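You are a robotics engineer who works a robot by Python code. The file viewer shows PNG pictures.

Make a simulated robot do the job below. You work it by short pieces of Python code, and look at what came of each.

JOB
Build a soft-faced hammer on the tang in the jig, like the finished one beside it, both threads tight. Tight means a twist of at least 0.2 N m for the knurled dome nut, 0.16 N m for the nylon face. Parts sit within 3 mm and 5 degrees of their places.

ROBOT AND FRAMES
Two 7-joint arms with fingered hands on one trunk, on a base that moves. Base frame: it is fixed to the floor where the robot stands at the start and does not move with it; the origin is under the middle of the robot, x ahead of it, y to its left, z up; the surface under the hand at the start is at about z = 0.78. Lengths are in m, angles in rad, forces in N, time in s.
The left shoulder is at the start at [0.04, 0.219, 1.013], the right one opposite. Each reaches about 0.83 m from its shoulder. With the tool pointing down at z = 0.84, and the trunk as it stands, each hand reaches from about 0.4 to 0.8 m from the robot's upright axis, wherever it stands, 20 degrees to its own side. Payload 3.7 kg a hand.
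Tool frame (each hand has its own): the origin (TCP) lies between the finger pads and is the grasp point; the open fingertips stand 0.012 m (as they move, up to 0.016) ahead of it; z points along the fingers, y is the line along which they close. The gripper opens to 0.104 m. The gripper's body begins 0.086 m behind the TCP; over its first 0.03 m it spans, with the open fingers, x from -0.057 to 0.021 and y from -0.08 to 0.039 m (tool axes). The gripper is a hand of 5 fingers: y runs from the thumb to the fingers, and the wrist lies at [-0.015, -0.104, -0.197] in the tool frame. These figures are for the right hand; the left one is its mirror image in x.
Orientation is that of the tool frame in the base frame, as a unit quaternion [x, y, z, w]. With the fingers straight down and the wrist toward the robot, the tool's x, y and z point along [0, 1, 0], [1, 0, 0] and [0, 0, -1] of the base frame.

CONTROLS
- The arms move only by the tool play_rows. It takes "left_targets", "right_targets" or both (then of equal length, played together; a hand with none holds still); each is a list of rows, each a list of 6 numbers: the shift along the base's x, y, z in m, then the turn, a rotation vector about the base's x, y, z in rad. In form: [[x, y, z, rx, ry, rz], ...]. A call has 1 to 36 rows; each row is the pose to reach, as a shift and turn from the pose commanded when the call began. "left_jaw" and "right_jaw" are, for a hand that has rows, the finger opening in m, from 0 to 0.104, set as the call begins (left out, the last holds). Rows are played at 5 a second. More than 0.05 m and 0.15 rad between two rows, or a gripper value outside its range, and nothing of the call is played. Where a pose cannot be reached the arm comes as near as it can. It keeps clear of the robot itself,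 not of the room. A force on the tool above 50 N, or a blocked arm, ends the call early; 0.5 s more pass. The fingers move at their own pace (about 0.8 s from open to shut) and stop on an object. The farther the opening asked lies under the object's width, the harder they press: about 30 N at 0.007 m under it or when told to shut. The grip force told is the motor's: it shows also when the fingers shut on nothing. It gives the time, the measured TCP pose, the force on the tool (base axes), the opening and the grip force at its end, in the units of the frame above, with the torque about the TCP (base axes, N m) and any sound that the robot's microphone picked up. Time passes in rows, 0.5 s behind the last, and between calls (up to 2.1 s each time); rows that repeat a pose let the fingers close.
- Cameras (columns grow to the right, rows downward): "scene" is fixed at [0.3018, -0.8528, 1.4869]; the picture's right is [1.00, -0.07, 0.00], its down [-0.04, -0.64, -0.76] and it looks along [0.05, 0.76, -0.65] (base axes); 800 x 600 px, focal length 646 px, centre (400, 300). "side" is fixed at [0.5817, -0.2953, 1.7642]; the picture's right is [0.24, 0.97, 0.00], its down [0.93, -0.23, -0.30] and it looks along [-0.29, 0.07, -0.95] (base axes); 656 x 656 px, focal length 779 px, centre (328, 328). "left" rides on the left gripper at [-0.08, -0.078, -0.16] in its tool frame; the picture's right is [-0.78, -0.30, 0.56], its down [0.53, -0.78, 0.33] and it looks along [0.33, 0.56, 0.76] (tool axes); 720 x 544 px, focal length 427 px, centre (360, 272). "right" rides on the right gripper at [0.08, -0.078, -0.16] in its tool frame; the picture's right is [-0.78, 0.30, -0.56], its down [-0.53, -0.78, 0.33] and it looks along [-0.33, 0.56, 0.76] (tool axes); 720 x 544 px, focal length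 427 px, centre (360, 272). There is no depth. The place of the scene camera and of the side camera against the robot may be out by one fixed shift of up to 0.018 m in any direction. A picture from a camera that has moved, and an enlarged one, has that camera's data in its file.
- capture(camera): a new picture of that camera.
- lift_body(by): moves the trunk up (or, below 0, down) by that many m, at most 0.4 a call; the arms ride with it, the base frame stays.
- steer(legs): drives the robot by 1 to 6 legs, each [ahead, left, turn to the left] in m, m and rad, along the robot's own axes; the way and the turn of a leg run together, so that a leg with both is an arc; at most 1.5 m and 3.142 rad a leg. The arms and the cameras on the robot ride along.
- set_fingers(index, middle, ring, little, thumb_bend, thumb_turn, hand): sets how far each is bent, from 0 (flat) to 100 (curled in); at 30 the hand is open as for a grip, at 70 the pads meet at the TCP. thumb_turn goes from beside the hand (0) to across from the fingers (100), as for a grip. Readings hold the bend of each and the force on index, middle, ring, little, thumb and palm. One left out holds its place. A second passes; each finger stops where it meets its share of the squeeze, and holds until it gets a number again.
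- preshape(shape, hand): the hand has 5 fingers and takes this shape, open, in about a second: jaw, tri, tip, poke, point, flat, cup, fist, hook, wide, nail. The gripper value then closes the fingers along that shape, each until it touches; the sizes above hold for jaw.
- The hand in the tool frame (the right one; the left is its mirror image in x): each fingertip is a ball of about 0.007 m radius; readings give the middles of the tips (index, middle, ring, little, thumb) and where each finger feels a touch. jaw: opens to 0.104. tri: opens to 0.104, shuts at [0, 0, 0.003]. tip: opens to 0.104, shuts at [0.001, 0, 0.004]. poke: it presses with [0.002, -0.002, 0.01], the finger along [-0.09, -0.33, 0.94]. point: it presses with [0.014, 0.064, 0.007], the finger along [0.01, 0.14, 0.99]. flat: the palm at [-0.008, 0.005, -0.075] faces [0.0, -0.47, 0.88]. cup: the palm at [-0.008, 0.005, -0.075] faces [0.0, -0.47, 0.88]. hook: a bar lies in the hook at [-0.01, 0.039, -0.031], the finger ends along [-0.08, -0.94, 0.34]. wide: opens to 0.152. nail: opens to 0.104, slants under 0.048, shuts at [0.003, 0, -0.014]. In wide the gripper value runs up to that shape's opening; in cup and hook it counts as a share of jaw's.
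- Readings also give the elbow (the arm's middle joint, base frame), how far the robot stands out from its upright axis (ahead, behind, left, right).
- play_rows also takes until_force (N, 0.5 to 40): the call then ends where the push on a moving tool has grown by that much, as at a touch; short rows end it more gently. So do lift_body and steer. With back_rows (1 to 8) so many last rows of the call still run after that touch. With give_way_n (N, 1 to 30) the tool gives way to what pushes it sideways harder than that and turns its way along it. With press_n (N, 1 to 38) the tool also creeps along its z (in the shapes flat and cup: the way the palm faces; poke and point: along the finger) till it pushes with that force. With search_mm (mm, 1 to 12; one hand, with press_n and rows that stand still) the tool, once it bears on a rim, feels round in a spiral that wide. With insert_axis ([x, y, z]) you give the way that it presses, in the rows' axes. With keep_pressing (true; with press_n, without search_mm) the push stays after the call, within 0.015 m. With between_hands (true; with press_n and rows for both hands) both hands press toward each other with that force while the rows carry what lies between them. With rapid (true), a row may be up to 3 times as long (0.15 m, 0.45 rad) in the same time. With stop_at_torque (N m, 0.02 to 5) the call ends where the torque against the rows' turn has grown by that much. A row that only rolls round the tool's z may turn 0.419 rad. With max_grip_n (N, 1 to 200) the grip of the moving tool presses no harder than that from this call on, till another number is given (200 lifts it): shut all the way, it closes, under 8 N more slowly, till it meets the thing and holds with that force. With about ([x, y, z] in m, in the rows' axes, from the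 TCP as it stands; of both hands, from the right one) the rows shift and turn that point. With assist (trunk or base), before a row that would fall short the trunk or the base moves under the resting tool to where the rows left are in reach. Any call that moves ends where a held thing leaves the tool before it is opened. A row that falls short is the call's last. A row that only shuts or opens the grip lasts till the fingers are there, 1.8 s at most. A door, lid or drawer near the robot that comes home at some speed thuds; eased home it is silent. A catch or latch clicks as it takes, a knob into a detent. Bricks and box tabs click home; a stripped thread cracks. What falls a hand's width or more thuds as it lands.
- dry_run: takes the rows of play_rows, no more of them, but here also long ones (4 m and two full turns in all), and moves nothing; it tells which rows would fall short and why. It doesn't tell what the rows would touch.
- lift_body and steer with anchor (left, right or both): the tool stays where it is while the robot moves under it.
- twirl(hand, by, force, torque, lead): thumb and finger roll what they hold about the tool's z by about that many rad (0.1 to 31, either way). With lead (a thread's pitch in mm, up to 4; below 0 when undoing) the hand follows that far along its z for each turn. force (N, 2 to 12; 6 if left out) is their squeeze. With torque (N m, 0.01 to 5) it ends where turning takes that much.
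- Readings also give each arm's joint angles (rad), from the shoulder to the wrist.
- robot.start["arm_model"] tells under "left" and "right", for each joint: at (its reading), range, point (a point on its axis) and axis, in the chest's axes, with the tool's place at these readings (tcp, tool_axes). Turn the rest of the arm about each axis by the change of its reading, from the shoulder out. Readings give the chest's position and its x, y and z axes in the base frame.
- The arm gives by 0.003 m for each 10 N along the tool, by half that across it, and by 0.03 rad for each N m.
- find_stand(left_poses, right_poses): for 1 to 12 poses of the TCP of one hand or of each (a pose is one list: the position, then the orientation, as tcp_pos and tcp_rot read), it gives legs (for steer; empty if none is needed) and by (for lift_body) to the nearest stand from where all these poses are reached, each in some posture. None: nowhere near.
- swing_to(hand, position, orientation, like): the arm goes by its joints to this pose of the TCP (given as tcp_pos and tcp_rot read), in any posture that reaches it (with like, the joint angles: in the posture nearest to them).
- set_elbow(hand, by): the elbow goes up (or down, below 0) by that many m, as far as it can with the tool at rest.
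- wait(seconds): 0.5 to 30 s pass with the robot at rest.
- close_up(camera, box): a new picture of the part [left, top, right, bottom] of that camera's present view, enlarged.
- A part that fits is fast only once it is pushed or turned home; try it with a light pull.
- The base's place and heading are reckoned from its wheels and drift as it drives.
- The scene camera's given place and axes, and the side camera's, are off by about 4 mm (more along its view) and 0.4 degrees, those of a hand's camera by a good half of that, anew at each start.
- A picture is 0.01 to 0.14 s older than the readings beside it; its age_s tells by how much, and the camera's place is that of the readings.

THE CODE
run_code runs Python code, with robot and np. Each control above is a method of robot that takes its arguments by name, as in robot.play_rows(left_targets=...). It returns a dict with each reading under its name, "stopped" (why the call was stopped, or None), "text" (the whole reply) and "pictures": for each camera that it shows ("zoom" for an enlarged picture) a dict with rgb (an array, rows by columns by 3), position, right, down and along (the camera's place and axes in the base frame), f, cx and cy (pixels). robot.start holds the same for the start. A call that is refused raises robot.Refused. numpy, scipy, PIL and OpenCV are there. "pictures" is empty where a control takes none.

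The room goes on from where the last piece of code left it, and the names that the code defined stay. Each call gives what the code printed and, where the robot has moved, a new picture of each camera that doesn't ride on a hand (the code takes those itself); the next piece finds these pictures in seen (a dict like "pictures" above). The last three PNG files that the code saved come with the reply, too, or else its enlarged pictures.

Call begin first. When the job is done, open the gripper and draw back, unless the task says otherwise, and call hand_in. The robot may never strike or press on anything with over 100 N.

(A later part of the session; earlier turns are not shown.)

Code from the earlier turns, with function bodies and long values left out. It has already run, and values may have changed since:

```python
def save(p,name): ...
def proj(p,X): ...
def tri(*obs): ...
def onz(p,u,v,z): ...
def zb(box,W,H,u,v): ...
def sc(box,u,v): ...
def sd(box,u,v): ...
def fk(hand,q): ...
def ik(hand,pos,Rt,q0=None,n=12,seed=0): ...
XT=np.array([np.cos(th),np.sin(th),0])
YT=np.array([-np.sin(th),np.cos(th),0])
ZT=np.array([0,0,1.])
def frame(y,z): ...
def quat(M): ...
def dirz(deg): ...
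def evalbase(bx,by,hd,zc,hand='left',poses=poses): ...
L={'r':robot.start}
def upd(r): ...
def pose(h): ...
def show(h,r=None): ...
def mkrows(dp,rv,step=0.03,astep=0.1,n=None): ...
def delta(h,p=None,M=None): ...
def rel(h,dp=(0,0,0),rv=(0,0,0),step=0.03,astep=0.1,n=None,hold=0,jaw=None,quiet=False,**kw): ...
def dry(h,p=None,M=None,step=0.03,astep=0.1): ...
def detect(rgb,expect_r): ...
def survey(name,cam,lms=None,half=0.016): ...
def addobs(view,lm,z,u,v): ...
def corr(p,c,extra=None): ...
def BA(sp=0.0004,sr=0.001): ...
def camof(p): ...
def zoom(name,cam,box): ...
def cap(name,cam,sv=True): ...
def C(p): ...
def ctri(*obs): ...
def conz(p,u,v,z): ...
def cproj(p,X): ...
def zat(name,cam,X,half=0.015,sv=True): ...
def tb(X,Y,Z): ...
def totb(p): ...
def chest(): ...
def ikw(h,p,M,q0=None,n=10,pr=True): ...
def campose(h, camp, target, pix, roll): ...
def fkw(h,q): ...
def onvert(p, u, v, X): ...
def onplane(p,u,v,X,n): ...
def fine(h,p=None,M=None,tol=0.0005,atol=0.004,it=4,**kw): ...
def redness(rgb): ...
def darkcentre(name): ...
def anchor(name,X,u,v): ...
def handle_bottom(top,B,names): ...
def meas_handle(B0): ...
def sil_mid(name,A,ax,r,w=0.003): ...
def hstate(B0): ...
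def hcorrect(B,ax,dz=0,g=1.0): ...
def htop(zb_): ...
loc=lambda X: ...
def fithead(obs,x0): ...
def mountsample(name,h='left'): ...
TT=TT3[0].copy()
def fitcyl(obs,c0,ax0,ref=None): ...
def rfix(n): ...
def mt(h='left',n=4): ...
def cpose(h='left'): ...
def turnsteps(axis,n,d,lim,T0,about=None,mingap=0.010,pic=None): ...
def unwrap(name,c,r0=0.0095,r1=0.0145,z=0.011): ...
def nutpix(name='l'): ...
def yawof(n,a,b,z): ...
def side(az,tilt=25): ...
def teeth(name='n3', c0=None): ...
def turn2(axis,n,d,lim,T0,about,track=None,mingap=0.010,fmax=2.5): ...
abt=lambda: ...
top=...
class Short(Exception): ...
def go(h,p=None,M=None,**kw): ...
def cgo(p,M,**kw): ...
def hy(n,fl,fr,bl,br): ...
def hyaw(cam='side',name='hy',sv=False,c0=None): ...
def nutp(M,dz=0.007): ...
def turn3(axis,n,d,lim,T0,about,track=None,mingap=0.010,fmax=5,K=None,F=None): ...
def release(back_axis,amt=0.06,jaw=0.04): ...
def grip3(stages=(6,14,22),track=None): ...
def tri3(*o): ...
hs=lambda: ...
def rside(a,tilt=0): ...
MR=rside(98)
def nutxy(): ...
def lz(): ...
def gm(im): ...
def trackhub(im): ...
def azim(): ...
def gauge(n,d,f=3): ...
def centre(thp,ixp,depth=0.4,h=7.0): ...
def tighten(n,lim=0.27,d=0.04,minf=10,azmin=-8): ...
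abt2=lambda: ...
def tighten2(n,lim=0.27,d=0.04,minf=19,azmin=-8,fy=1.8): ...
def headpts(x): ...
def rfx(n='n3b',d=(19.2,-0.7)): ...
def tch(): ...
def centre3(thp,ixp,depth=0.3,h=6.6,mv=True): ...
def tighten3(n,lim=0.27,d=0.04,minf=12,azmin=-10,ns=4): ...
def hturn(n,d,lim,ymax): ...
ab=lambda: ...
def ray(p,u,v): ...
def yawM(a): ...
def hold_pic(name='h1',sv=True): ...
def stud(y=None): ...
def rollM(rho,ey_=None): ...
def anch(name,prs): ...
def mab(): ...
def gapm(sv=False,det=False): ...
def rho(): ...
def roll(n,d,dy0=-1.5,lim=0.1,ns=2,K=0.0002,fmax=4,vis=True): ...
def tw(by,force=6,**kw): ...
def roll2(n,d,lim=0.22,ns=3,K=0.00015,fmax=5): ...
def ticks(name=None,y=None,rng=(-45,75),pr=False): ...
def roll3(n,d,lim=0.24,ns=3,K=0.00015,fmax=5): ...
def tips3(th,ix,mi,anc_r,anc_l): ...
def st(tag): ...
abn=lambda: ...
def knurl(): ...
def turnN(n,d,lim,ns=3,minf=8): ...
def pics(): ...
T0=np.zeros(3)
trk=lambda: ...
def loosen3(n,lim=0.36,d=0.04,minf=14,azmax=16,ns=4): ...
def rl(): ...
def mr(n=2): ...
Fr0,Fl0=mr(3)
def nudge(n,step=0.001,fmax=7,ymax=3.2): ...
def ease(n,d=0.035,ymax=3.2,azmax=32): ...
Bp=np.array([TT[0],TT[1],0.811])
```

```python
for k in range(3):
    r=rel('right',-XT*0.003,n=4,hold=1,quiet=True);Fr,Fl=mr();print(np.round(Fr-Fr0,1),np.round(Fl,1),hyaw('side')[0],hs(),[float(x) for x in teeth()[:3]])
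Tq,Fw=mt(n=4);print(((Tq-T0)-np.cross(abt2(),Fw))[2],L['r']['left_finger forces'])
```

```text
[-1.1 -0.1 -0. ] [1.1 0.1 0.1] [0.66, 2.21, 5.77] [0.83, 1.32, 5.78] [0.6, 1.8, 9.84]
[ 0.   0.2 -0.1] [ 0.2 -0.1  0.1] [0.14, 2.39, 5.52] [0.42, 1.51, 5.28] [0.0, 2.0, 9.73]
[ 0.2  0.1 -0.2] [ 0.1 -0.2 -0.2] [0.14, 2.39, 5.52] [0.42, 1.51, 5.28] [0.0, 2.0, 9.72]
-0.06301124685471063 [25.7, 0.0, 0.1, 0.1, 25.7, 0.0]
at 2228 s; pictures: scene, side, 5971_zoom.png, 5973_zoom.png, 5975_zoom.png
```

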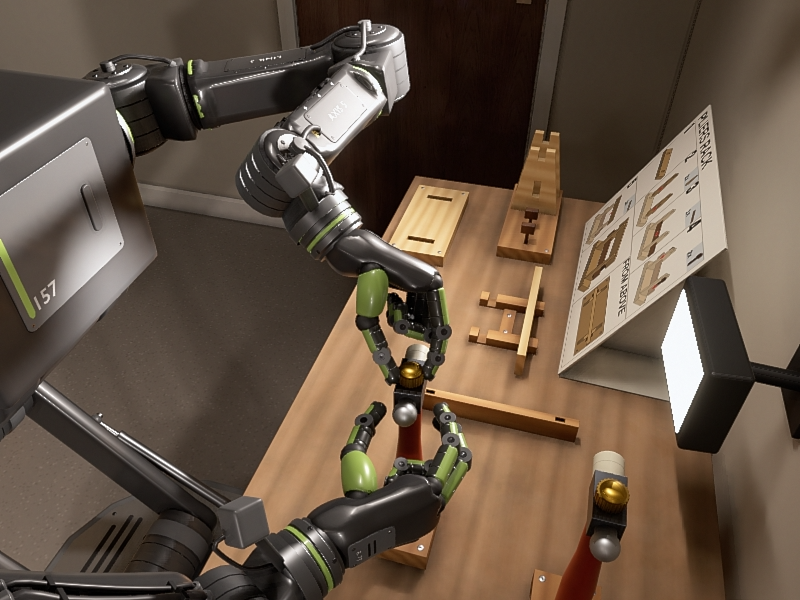

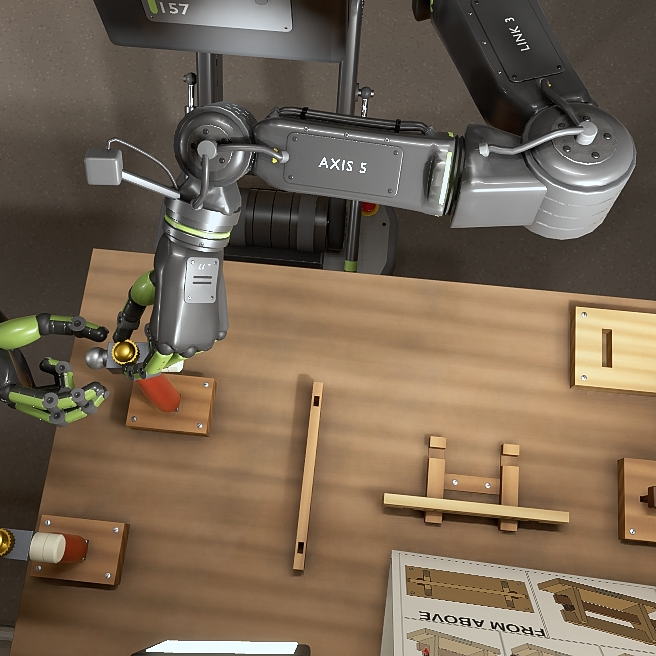

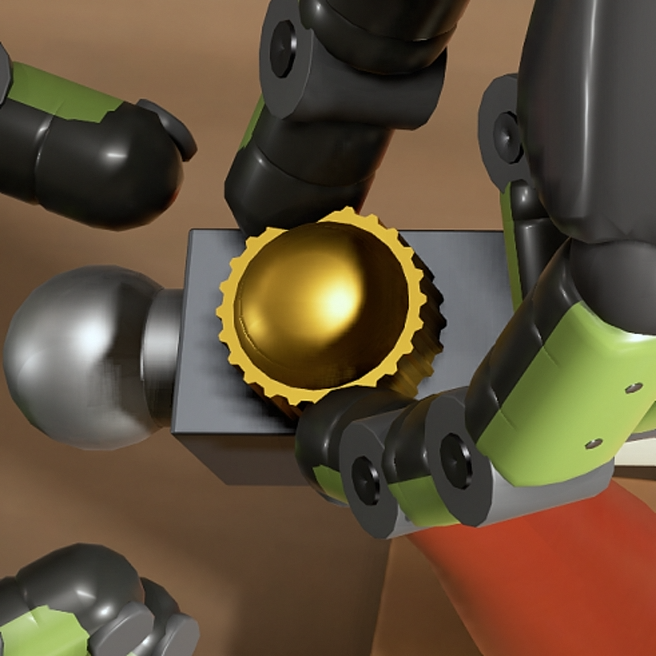

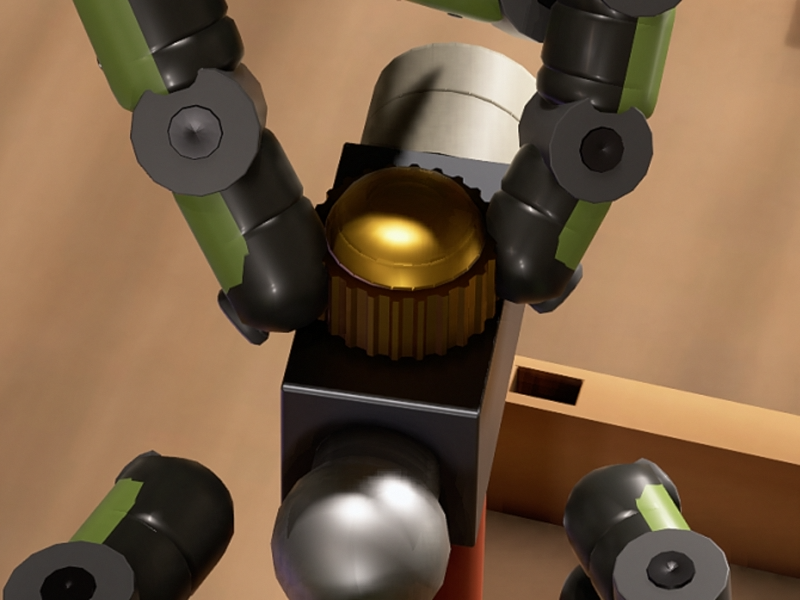

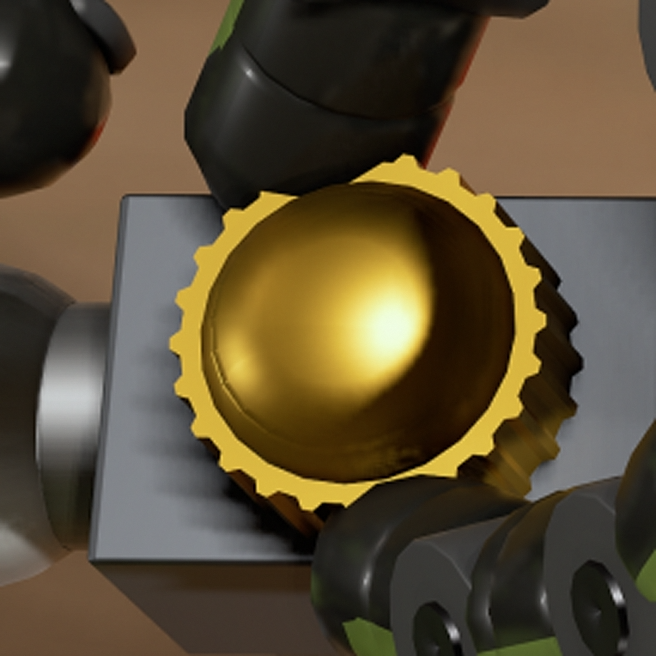

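```python
rel('right',-XT*0.003,n=2,hold=1,quiet=True)
def tighten4(n,lim=0.27,d=0.04,minf=14,azmin=-13,ns=3,ymin=-4.5):
    F=totb(np.array(L['r']['left_mean force']));c=teeth()
    for i in range(n):
        if azim()-np.degrees(d)<azmin-0.5: print('end of stroke');break
        dp=np.clip(np.array([0,0,F[2]*0.00012]),-0.0005,0.0005)
        dp[:2]=np.clip(-(np.array(c[:2])-[0.3,0.3])*0.00025,-0.0004,0.0004)
        r=rel('left',tb(*dp),-ZT*d,n=2,hold=1,quiet=True,about=list(map(float,abt2())));Tq,Fw=mt(n=ns);F=totb(Fw);r2=L['r'];ft=np.array(r2['left_fingertips'])
        t=((Tq-T0)-np.cross(abt2(),Fw))[2];c=teeth();y=hs()[2];ys=hyaw('side')[0][2]
        print('az %.1f'%azim(),r['stopped'],'twist %.3f'%t,'F',np.round(F,1),r2['left_finger forces'][0],r2['left_finger forces'][4],np.round(ft[[0,4]]*1000,1).tolist(),[float(x) for x in c[:3]],y,ys,'Fr',np.round(totb(np.array(r2['right_mean force']))-Fr0,1))
        if r['stopped'] or t>lim or abs(c[1])>3 or abs(c[0])>3 or min(r2['left_finger forces'][0],r2['left_finger forces'][4])<minf or np.linalg.norm(F)>4.5 or min(ft[0,0],ft[4,0])<-0.003 or y<ymin: print('halt');break
mt(n=1);tighten4(8)
```

```text
az 23.5 None twist 0.010 F [ 0.2 -0.  -3. ] 25.0 24.8 [[0.4, 16.2, 2.9], [-0.3, -17.0, 3.0]] [-0.4, 1.2, 9.77] 5.86 5.43 Fr [-0.2  0.1  0.2]
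az 20.6 None twist 0.003 F [ 0.1 -0.1 -2.4] 24.8 24.7 [[0.4, 16.2, 2.9], [-0.3, -17.0, 3.0]] [-0.4, 1.2, 7.15] 3.04 3.19 Fr [0.1 0.1 0.1]
az 19.1 None twist 0.033 F [ 0.1 -0.1 -0.1] 24.9 24.9 [[0.4, 16.2, 2.9], [-0.8, -17.1, 2.5]] [0.0, 0.4, 6.62] 2.49 2.63 Fr [-0.2  0.5  0. ]
az 16.2 None twist 0.064 F [-0.3 -0.1  0.2] 25.0 25.1 [[-0.1, 14.5, 2.9], [-0.8, -17.1, 2.5]] [0.4, 0.8, 5.51] 1.76 1.71 Fr [-0.3  0.3  0.3]
az 14.2 None twist 0.079 F [ 0.4 -0.3  0.3] 25.4 25.0 [[0.7, 16.4, 3.4], [-0.8, -17.1, 2.5]] [-0.2, 0.4, 4.0] 0.34 0.4 Fr [-0.  -0.1 -0. ]
az 12.0 None twist 0.152 F [ 0.6 -0.3  0.3] 25.6 25.4 [[0.7, 16.4, 3.4], [0.1, -17.2, 3.1]] [-0.2, 0.4, 2.9] -0.0 0.04 Fr [ 0.5  0.2 -0. ]
az 9.2 None twist 0.175 F [ 0.7 -0.1  0.9] 25.8 25.1 [[0.7, 16.4, 3.4], [0.1, -17.2, 3.1]] [-0.4, 0.0, 1.16] -0.22 0.03 Fr [0.1 0.2 0.2]
az 7.3 None twist 0.189 F [ 0.2 -0.3  0.2] 25.5 25.4 [[0.7, 16.4, 3.4], [0.1, -17.2, 3.1]] [0.2, 0.2, 14.54] -0.33 -0.08 Fr [ 0.5 -0.   0.2]
at 2248 s; pictures: scene, side, 6060_zoom.png, 6062_zoom.png, 6064_zoom.png
```

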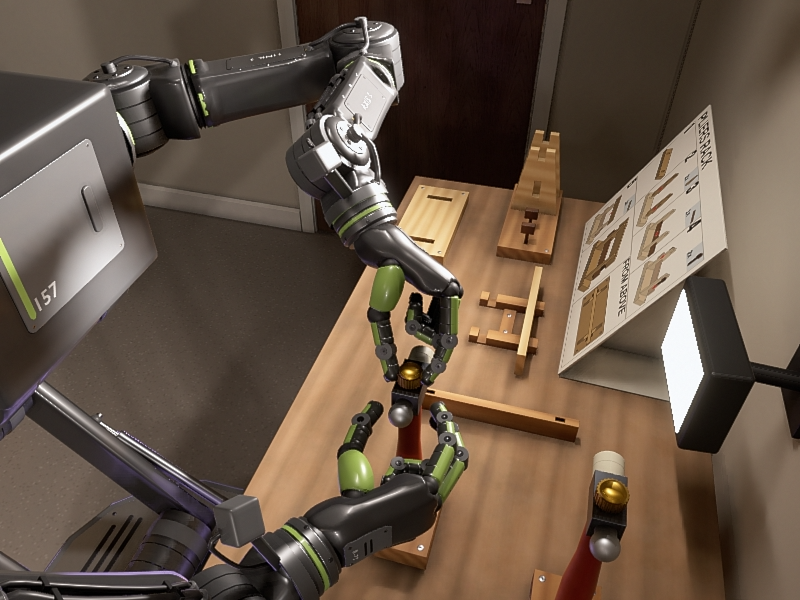

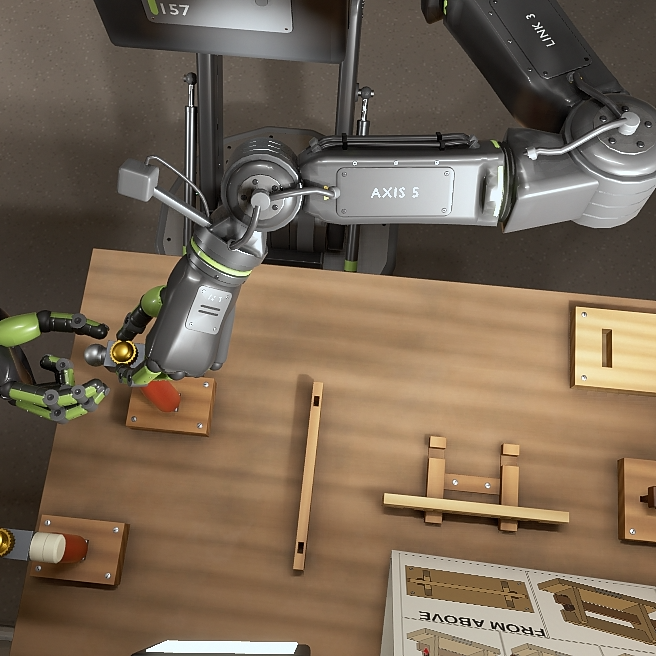

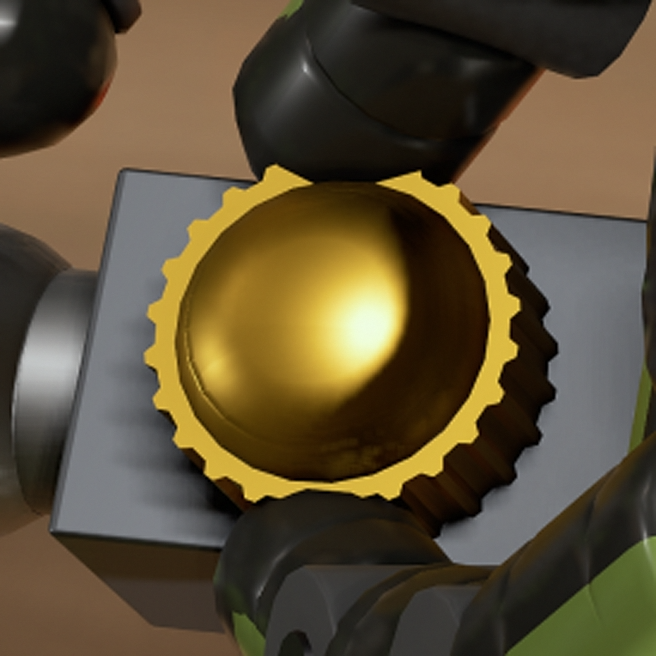

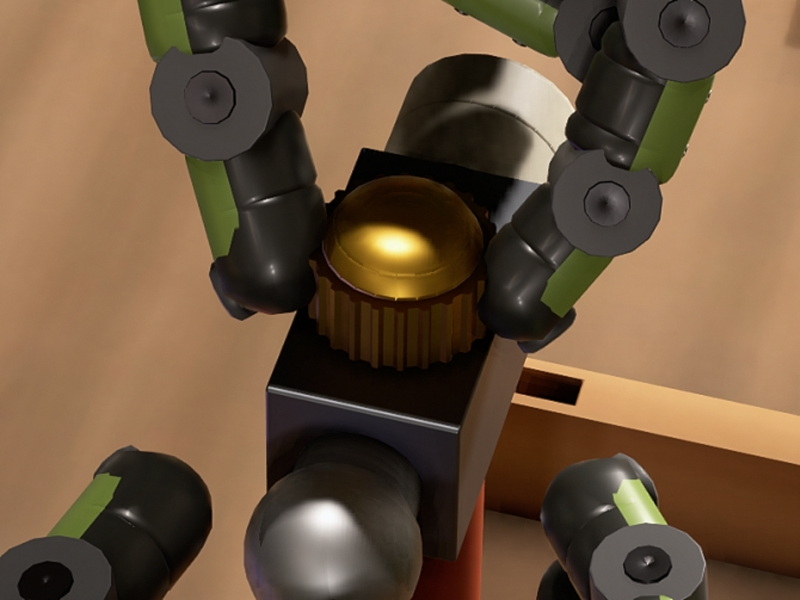

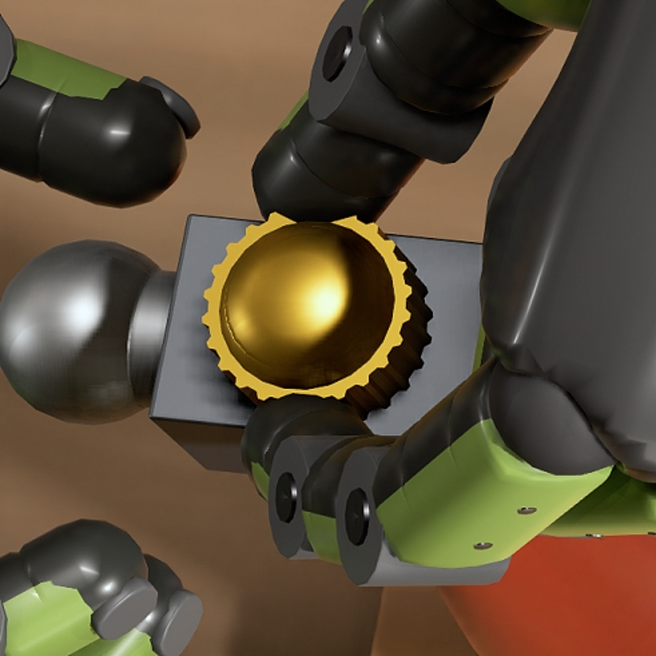

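```python
tighten4(9,lim=0.30,azmin=-13,ymin=-3)
```

```text
az 5.0 None twist 0.183 F [0.4 0.2 0.2] 25.3 24.9 [[-0.9, 16.3, 3.1], [0.1, -17.2, 3.1]] [-0.2, 0.0, 11.48] -0.21 -0.11 Fr [ 0.1 -0.3 -0.1]
az 2.5 None twist 0.231 F [-0.3  0.1  0.2] 25.5 25.7 [[-0.9, 16.3, 3.1], [0.1, -17.2, 3.1]] [0.4, -0.2, 9.19] -0.11 -0.05 Fr [ 0.   0.2 -0.4]
az 0.3 None twist 0.194 F [0.1 0.3 0. ] 25.1 25.0 [[-0.9, 16.3, 3.1], [-1.2, -17.2, 3.3]] [0.2, -0.2, 8.52] 0.05 -0.03 Fr [0.1 0.  0.3]
az -1.9 None twist 0.185 F [-0.5  0.2 -0.1] 24.8 25.5 [[-0.9, 16.3, 3.1], [-1.2, -17.2, 3.3]] [0.8, -0.4, 7.23] -0.0 0.0 Fr [-0.3  0.1  0. ]
az -4.0 None twist 0.216 F [ 0.1 -0.2  0.1] 25.2 25.3 [[-0.9, 16.3, 3.1], [-1.2, -17.2, 3.3]] [0.2, 0.2, 5.46] -0.1 -0.09 Fr [-0.2  0.2 -0.1]
az -6.0 None twist 0.235 F [ 0.8 -0.   0.1] 25.6 24.9 [[-0.9, 16.3, 3.1], [-1.2, -17.2, 3.3]] [-0.4, 0.0, 3.98] -0.26 -0.11 Fr [0.1 0.2 0.4]
az -8.1 None twist 0.241 F [-0.2  0.1 -0. ] 25.3 25.5 [[-0.9, 16.3, 3.1], [-1.2, -17.2, 3.3]] [0.4, 0.0, 1.41] -0.14 -0.17 Fr [-0.1  0.2  0.2]
az -11.0 None twist 0.248 F [-1.1 -0.2  1.8] 25.3 26.1 [[-0.9, 16.3, 3.1], [-1.2, -17.2, 3.3]] [1.0, 0.0, 14.11] -0.22 -0.14 Fr [-0.2  0.5 -0.3]
az -13.1 None twist 0.241 F [-0.4  0.1  0.4] 25.2 25.9 [[-0.9, 16.3, 3.1], [-1.2, -17.2, 3.3]] [0.8, 0.0, 11.8] -0.34 -0.12 Fr [ 0.1 -0.1  0. ]
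at 2268 s; pictures: scene, side, 6153_zoom.png, 6155_zoom.png, 6157_zoom.png
```

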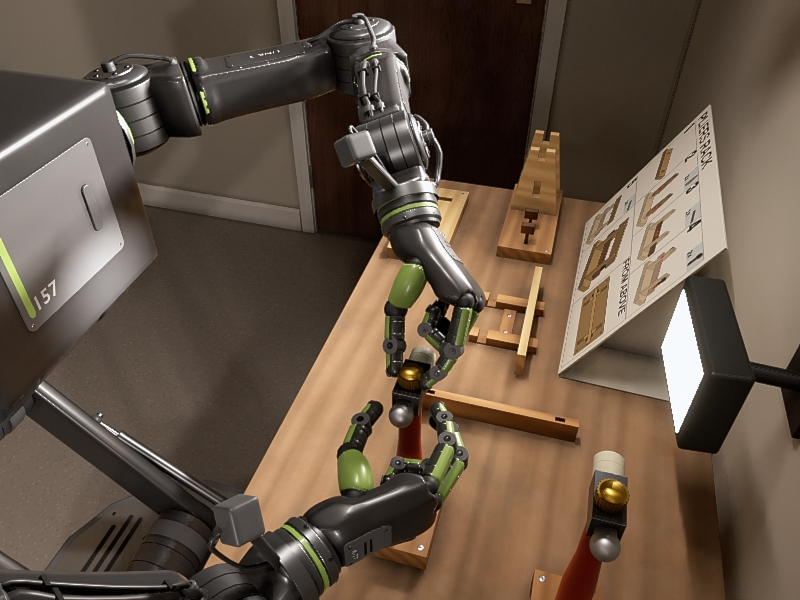

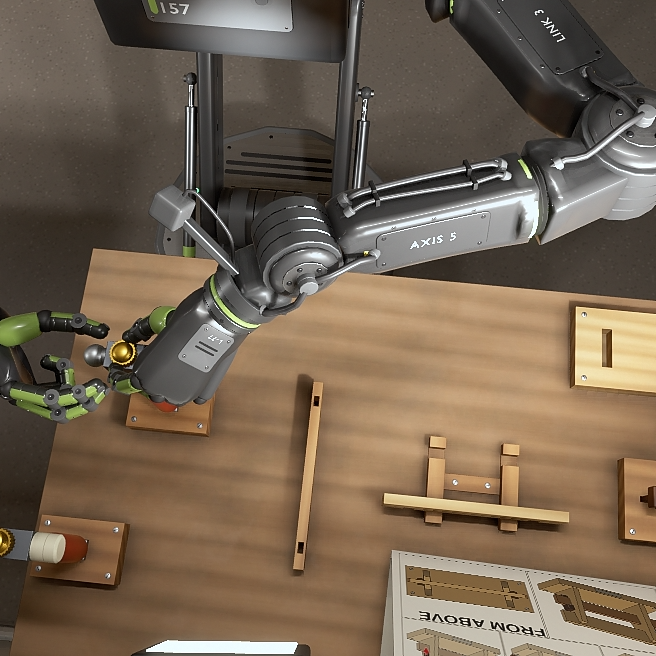

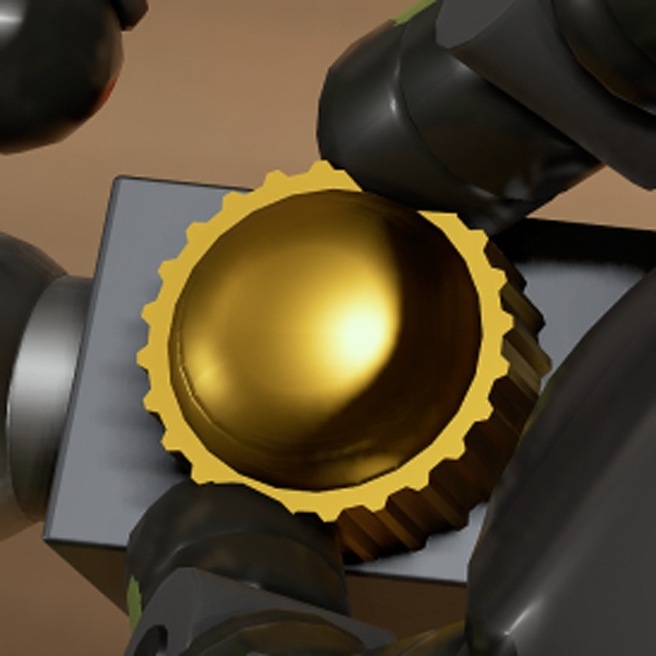

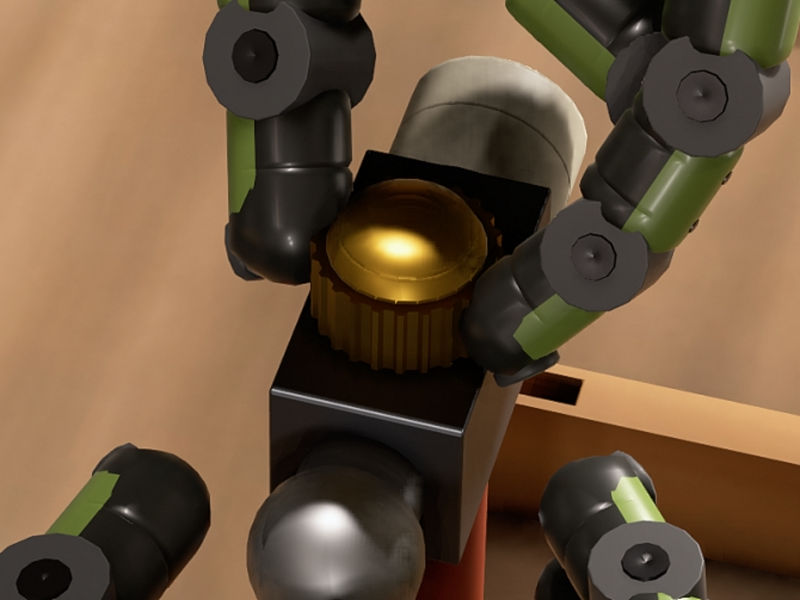

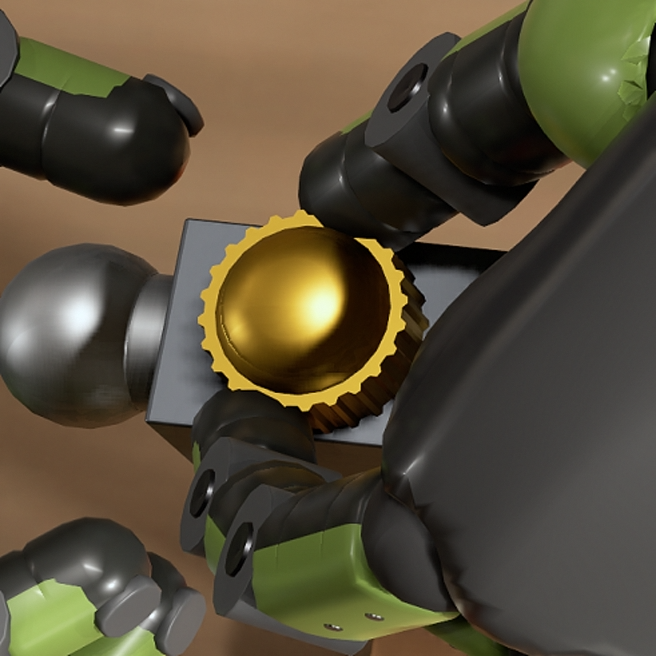

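```python
tighten4(4,lim=0.30,azmin=-23,ymin=-1.8,minf=21)
```

```text
az -15.9 None twist 0.280 F [-0.1  0.1 -0.1] 25.5 25.9 [[-1.2, 16.6, 4.3], [-0.5, -17.1, 2.8]] [0.4, 0.0, 9.01] -0.25 -0.25 Fr [ 0.   0.4 -0.2]
az -17.7 None twist 0.286 F [-0.2 -0.6  0.5] 25.9 25.8 [[-1.2, 16.6, 4.3], [-0.5, -17.1, 2.8]] [0.2, 0.4, 7.49] -0.38 -0.36 Fr [-0.7  0.3 -0.5]
az -20.4 None twist 0.295 F [-0.2  0.5  0.1] 25.8 26.1 [[-1.2, 16.6, 4.3], [-0.5, -17.1, 2.8]] [0.4, -0.2, 5.51] -0.39 -0.28 Fr [-0.2  0.2 -0.1]
az -22.5 None twist 0.288 F [-0.7  0.1 -0. ] 26.7 26.7 [[-1.2, 16.6, 4.3], [-0.5, -17.6, 2.7]] [0.6, 0.0, 4.02] -0.62 -0.39 Fr [0.3 0.3 0.1]
at 2277 s; pictures: scene, side, 6196_zoom.png, 6198_zoom.png, 6200_zoom.png
```

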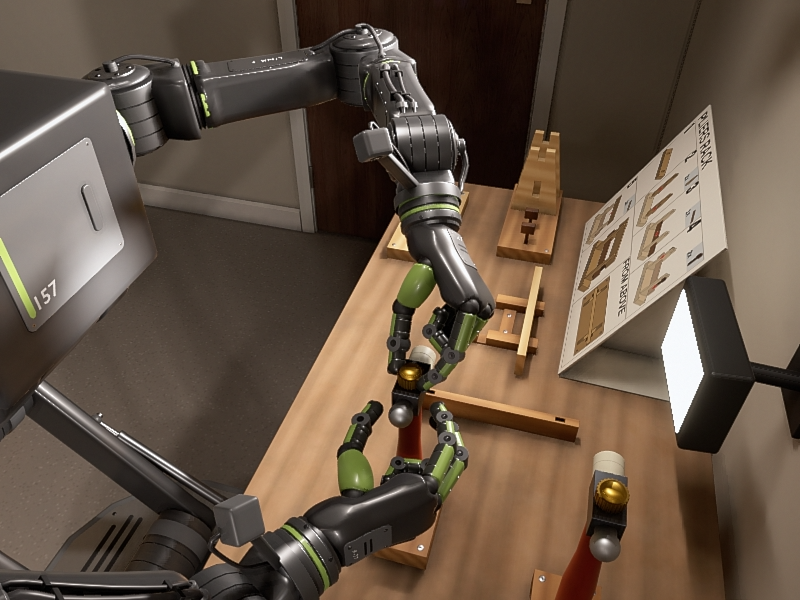

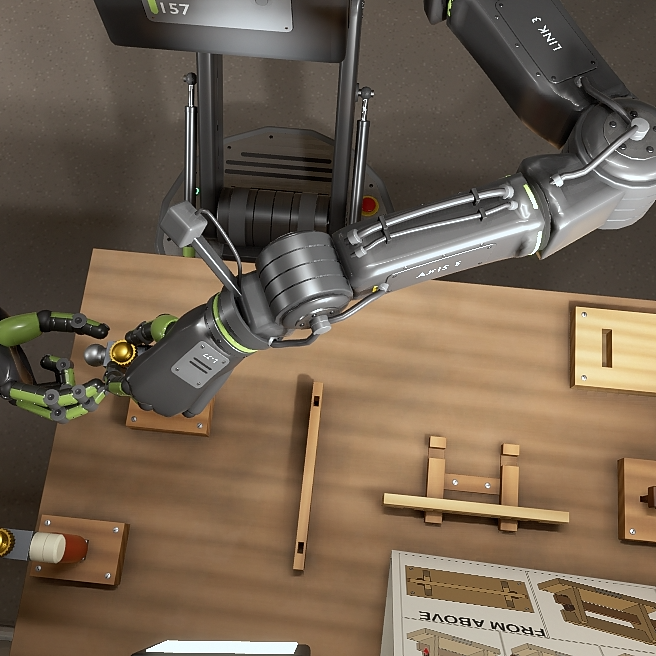

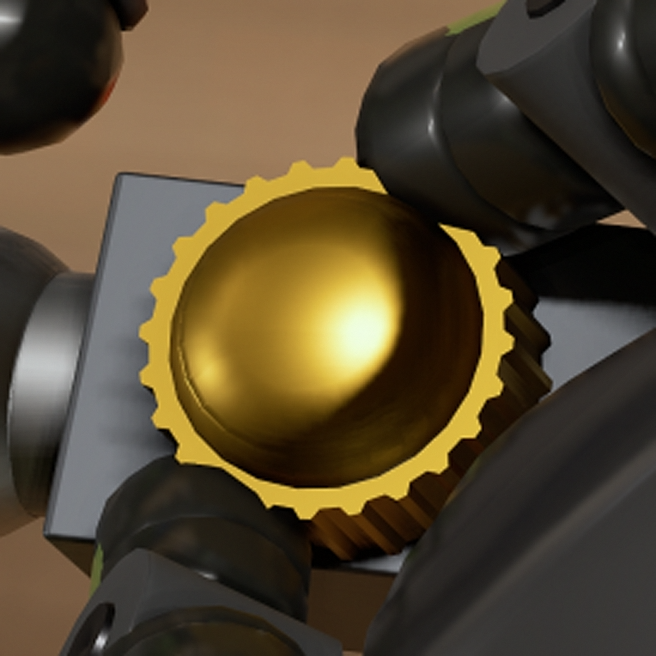

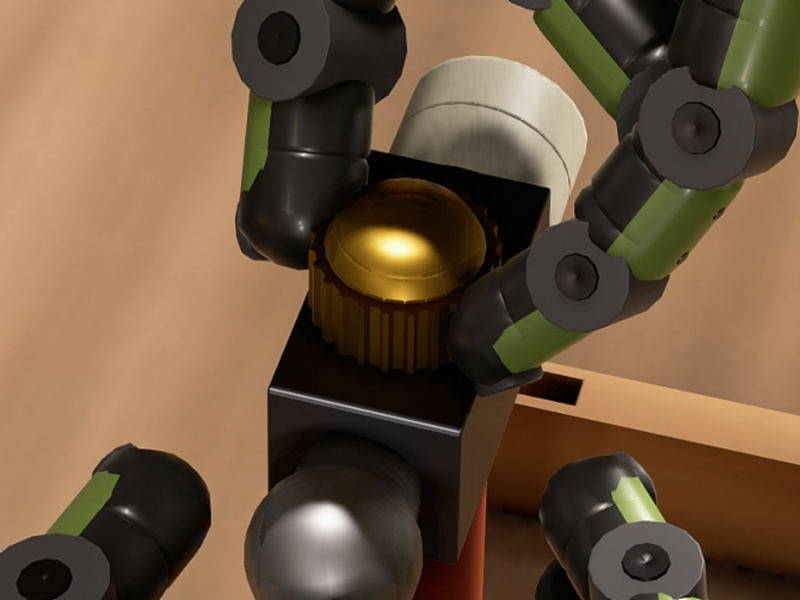

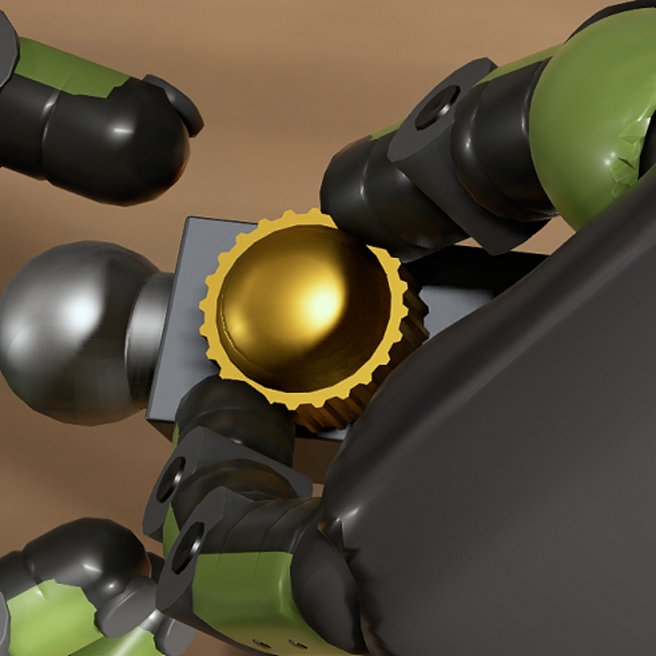

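```python
for k in range(5):
    r=rel('left',[0,0,0],ZT*0.04,n=2,hold=1,quiet=True,about=list(map(float,abt2())));Tq,Fw=mt(n=2);t=((Tq-T0)-np.cross(abt2(),Fw))[2];ys=hyaw('side')[0]
    print('az %.1f twist %.3f'%(azim(),t),np.round(totb(Fw),1),L['r']['left_finger forces'],ys,[float(x) for x in teeth()[:3]])
    if ys[2]>0.6 or t<-0.03: break
```

```text
az -20.2 twist 0.240 [-0.5 -0.4 -0.1] [26.0, 0.0, 0.0, 0.0, 26.1, 0.0] [0.76, 0.5, -0.36] [0.6, 0.2, 4.13]
az -18.0 twist 0.184 [ 0.1 -0.2  0.2] [25.8, 0.0, 0.1, 0.1, 26.0, 0.0] [0.73, 0.66, -0.28] [0.6, 0.2, 4.19]
az -16.3 twist 0.125 [-0.6 -0.2  0.5] [25.6, 0.0, 0.0, 0.1, 25.9, 0.1] [0.75, 0.62, -0.21] [0.6, 0.2, 4.4]
az -13.7 twist 0.081 [-0.7 -0.2  0.4] [25.0, 0.0, 0.0, 0.0, 25.6, 0.0] [1.2, 0.78, 0.01] [1.0, 0.4, 4.74]
az -11.3 twist 0.011 [-0.3  0.1  0.1] [24.5, 0.0, 0.0, 0.0, 24.8, 0.0] [1.2, 0.08, 0.47] [1.0, -0.4, 5.38]
at 2287 s; pictures: scene, side, 6229_zoom.png, 6234_zoom.png, 6236_zoom.png
```

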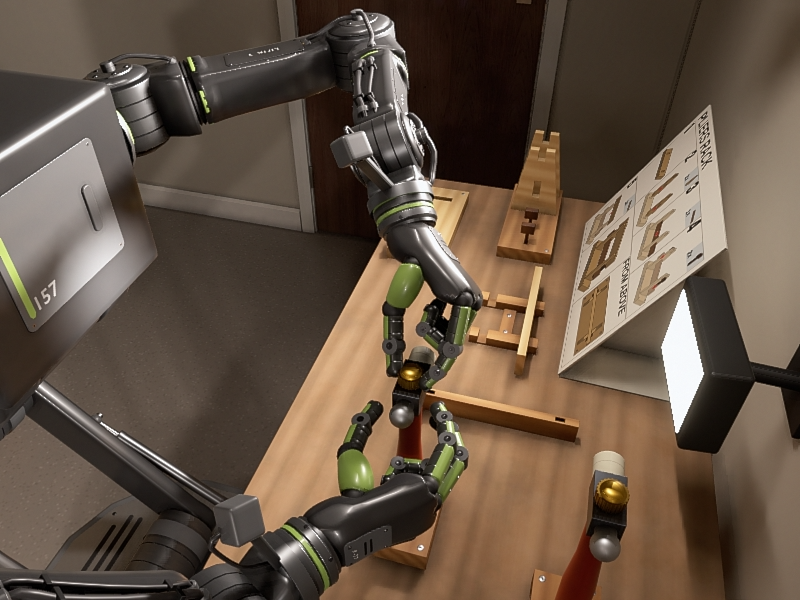

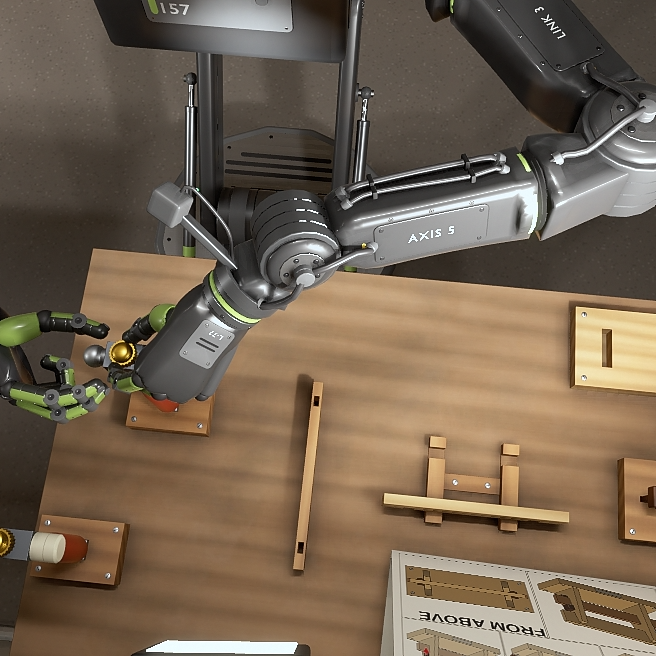

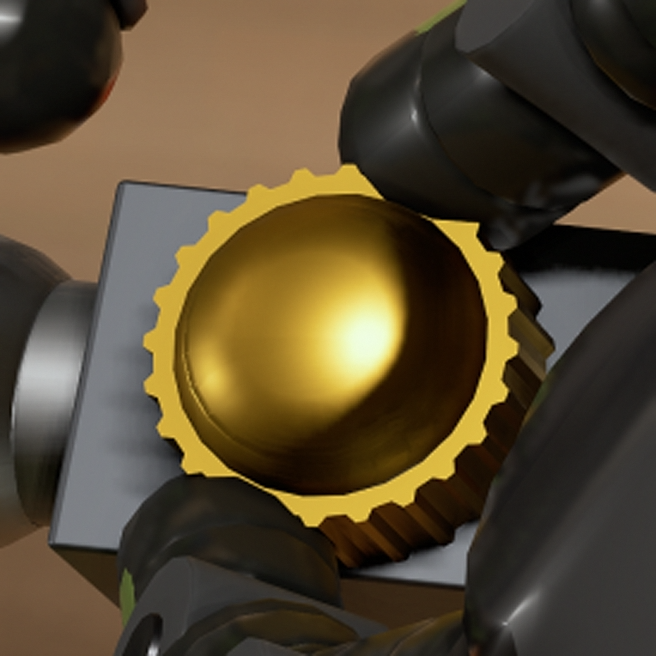

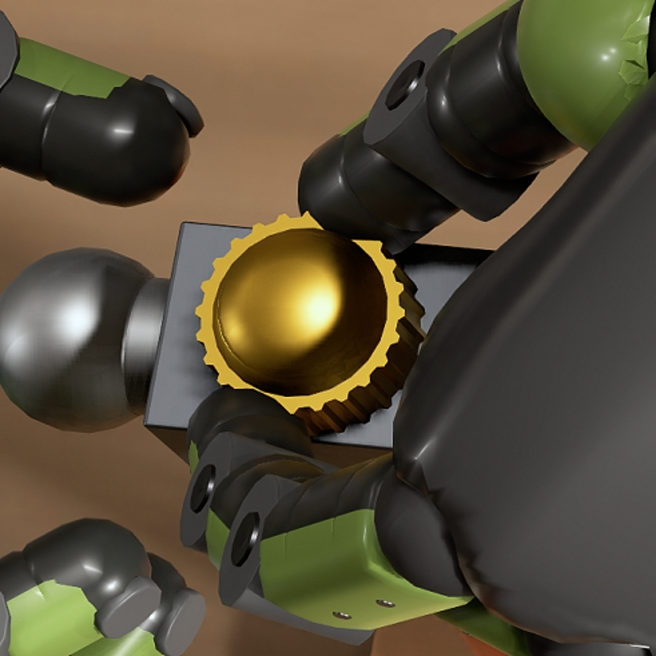

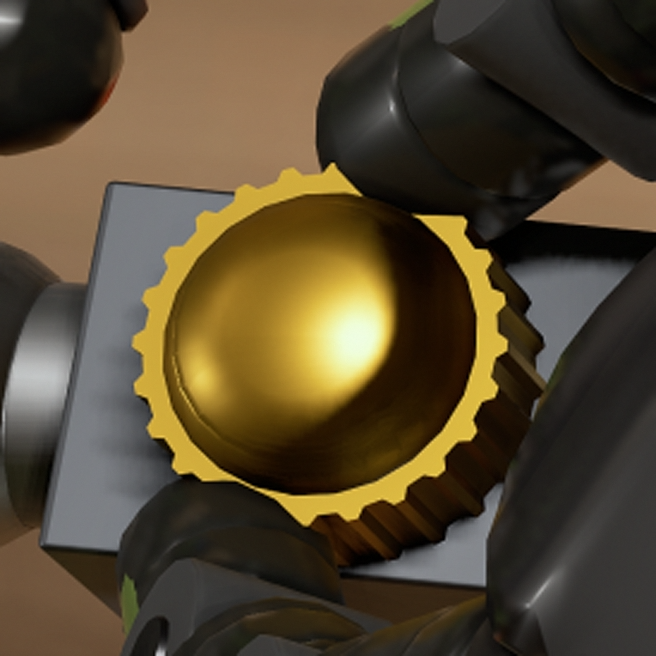

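```python
rel('left',tb(-0.0003,0.0002,0),ZT*0.03,n=2,hold=1,quiet=True,about=list(map(float,abt2())));print(hyaw('side')[0],teeth())
for g in (14,6):
    rel('left',hold=6,n=1,jaw=0.0,max_grip_n=g,quiet=True);print(g,L['r']['left_finger forces'],hyaw('side')[0],[float(x) for x in teeth()[:3]])
rel('left',hold=7,n=1,jaw=0.042,quiet=True);mt(n=2)
print(L['r']['left_finger forces'],L['r']['left_finger_gap'],hyaw('side')[0],hs(),teeth())
```

```text
[0.67, 0.25, 0.92] (np.float64(0.4), np.float64(-0.2), 5.96, np.float64(0.217))
14 [13.4, 0.0, 0.0, 0.0, 13.1, 0.0] [0.6, -0.3, 3.22] [0.6, -0.2, 8.32]
6 [5.7, 0.0, 0.0, 0.1, 5.6, 0.0] [0.39, -0.39, 3.21] [0.4, -0.4, 8.39]
[0.0, 0.1, 0.0, 0.0, 0.1, 0.0] 0.0427 [0.31, -0.34, 2.92] [0.45, -0.83, 2.96] (np.float64(0.2), np.float64(-0.2), 8.08, np.float64(0.289))
at 2294 s; pictures: scene, side, 6257_zoom.png, 6259_zoom.png, 6261_zoom.png
```

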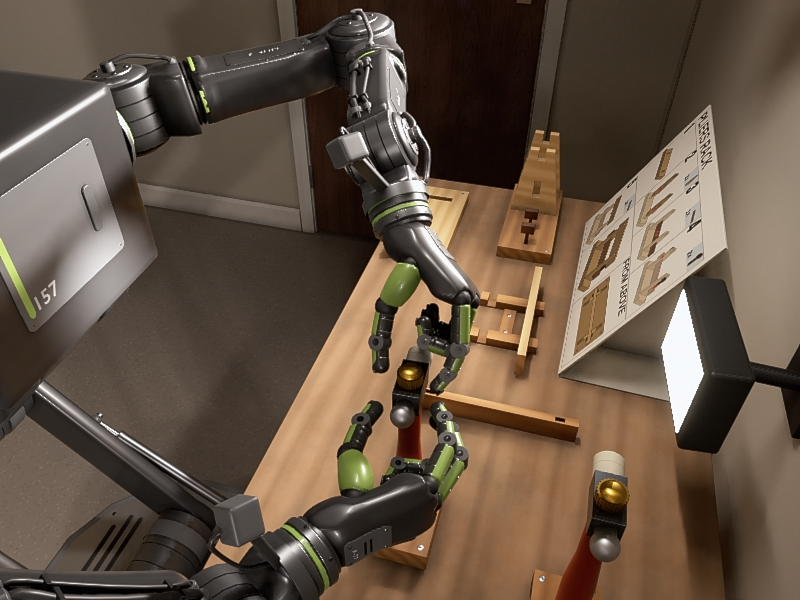

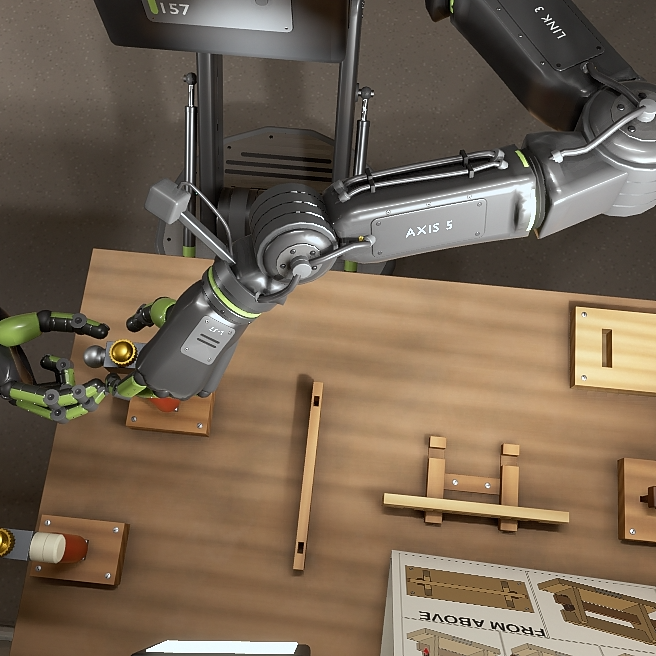

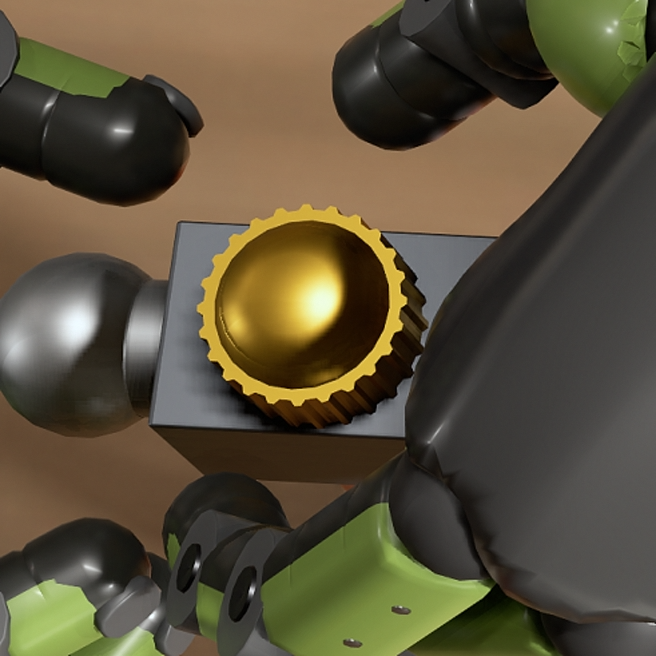

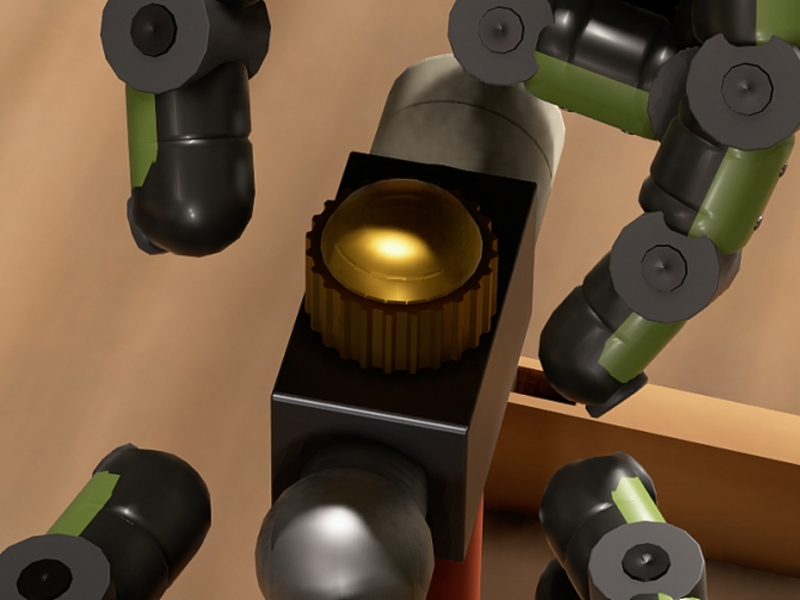

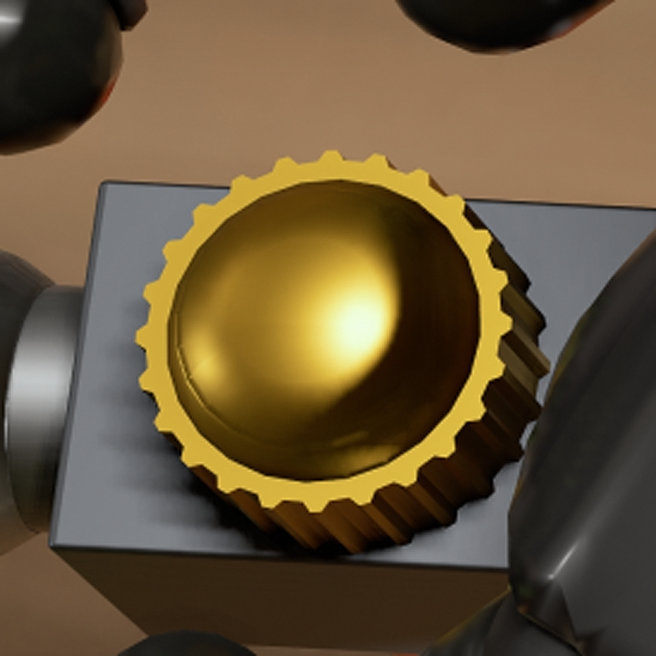

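```python
r=rel('right',-MR[:,2]*0.06,n=8,hold=1,until_force=2,quiet=True);print(r['stopped'])
r=rel('left',ZT*0.05,n=8,hold=1,until_force=2,quiet=True);print(r['stopped'])
r=rel('right',-MR[:,2]*0.04-ZT*0.06-XT*0.04,n=8,hold=1,until_force=3,quiet=True);print(r['stopped'])
r=rel('left',ZT*0.03+YT*0.08,n=8,hold=1,until_force=3,quiet=True);print(r['stopped'])
print(hyaw('side')[0],hs(),teeth(),gapm(),ticks())
zat('base','scene',np.array([TT[0],TT[1],0.811])-YT*0.006,0.016);zat('n1b','scene',top,0.05);zat('n2b','side',top+YT*0.01,0.06)
```

```text
None
None
None
None
[0.31, -0.44, 2.92] [0.4, -0.68, 2.9] (np.float64(0.2), np.float64(-0.4), 8.11, np.float64(0.29)) (0.4, [0.31, -0.44, 2.92]) (11.0, [-34.0, -19.2, -4.5, 10.5, 25.2, 40.5, 55.2, 70.5])
at 2307 s; pictures: scene, side, base.png, n1b.png, n2b.png
```

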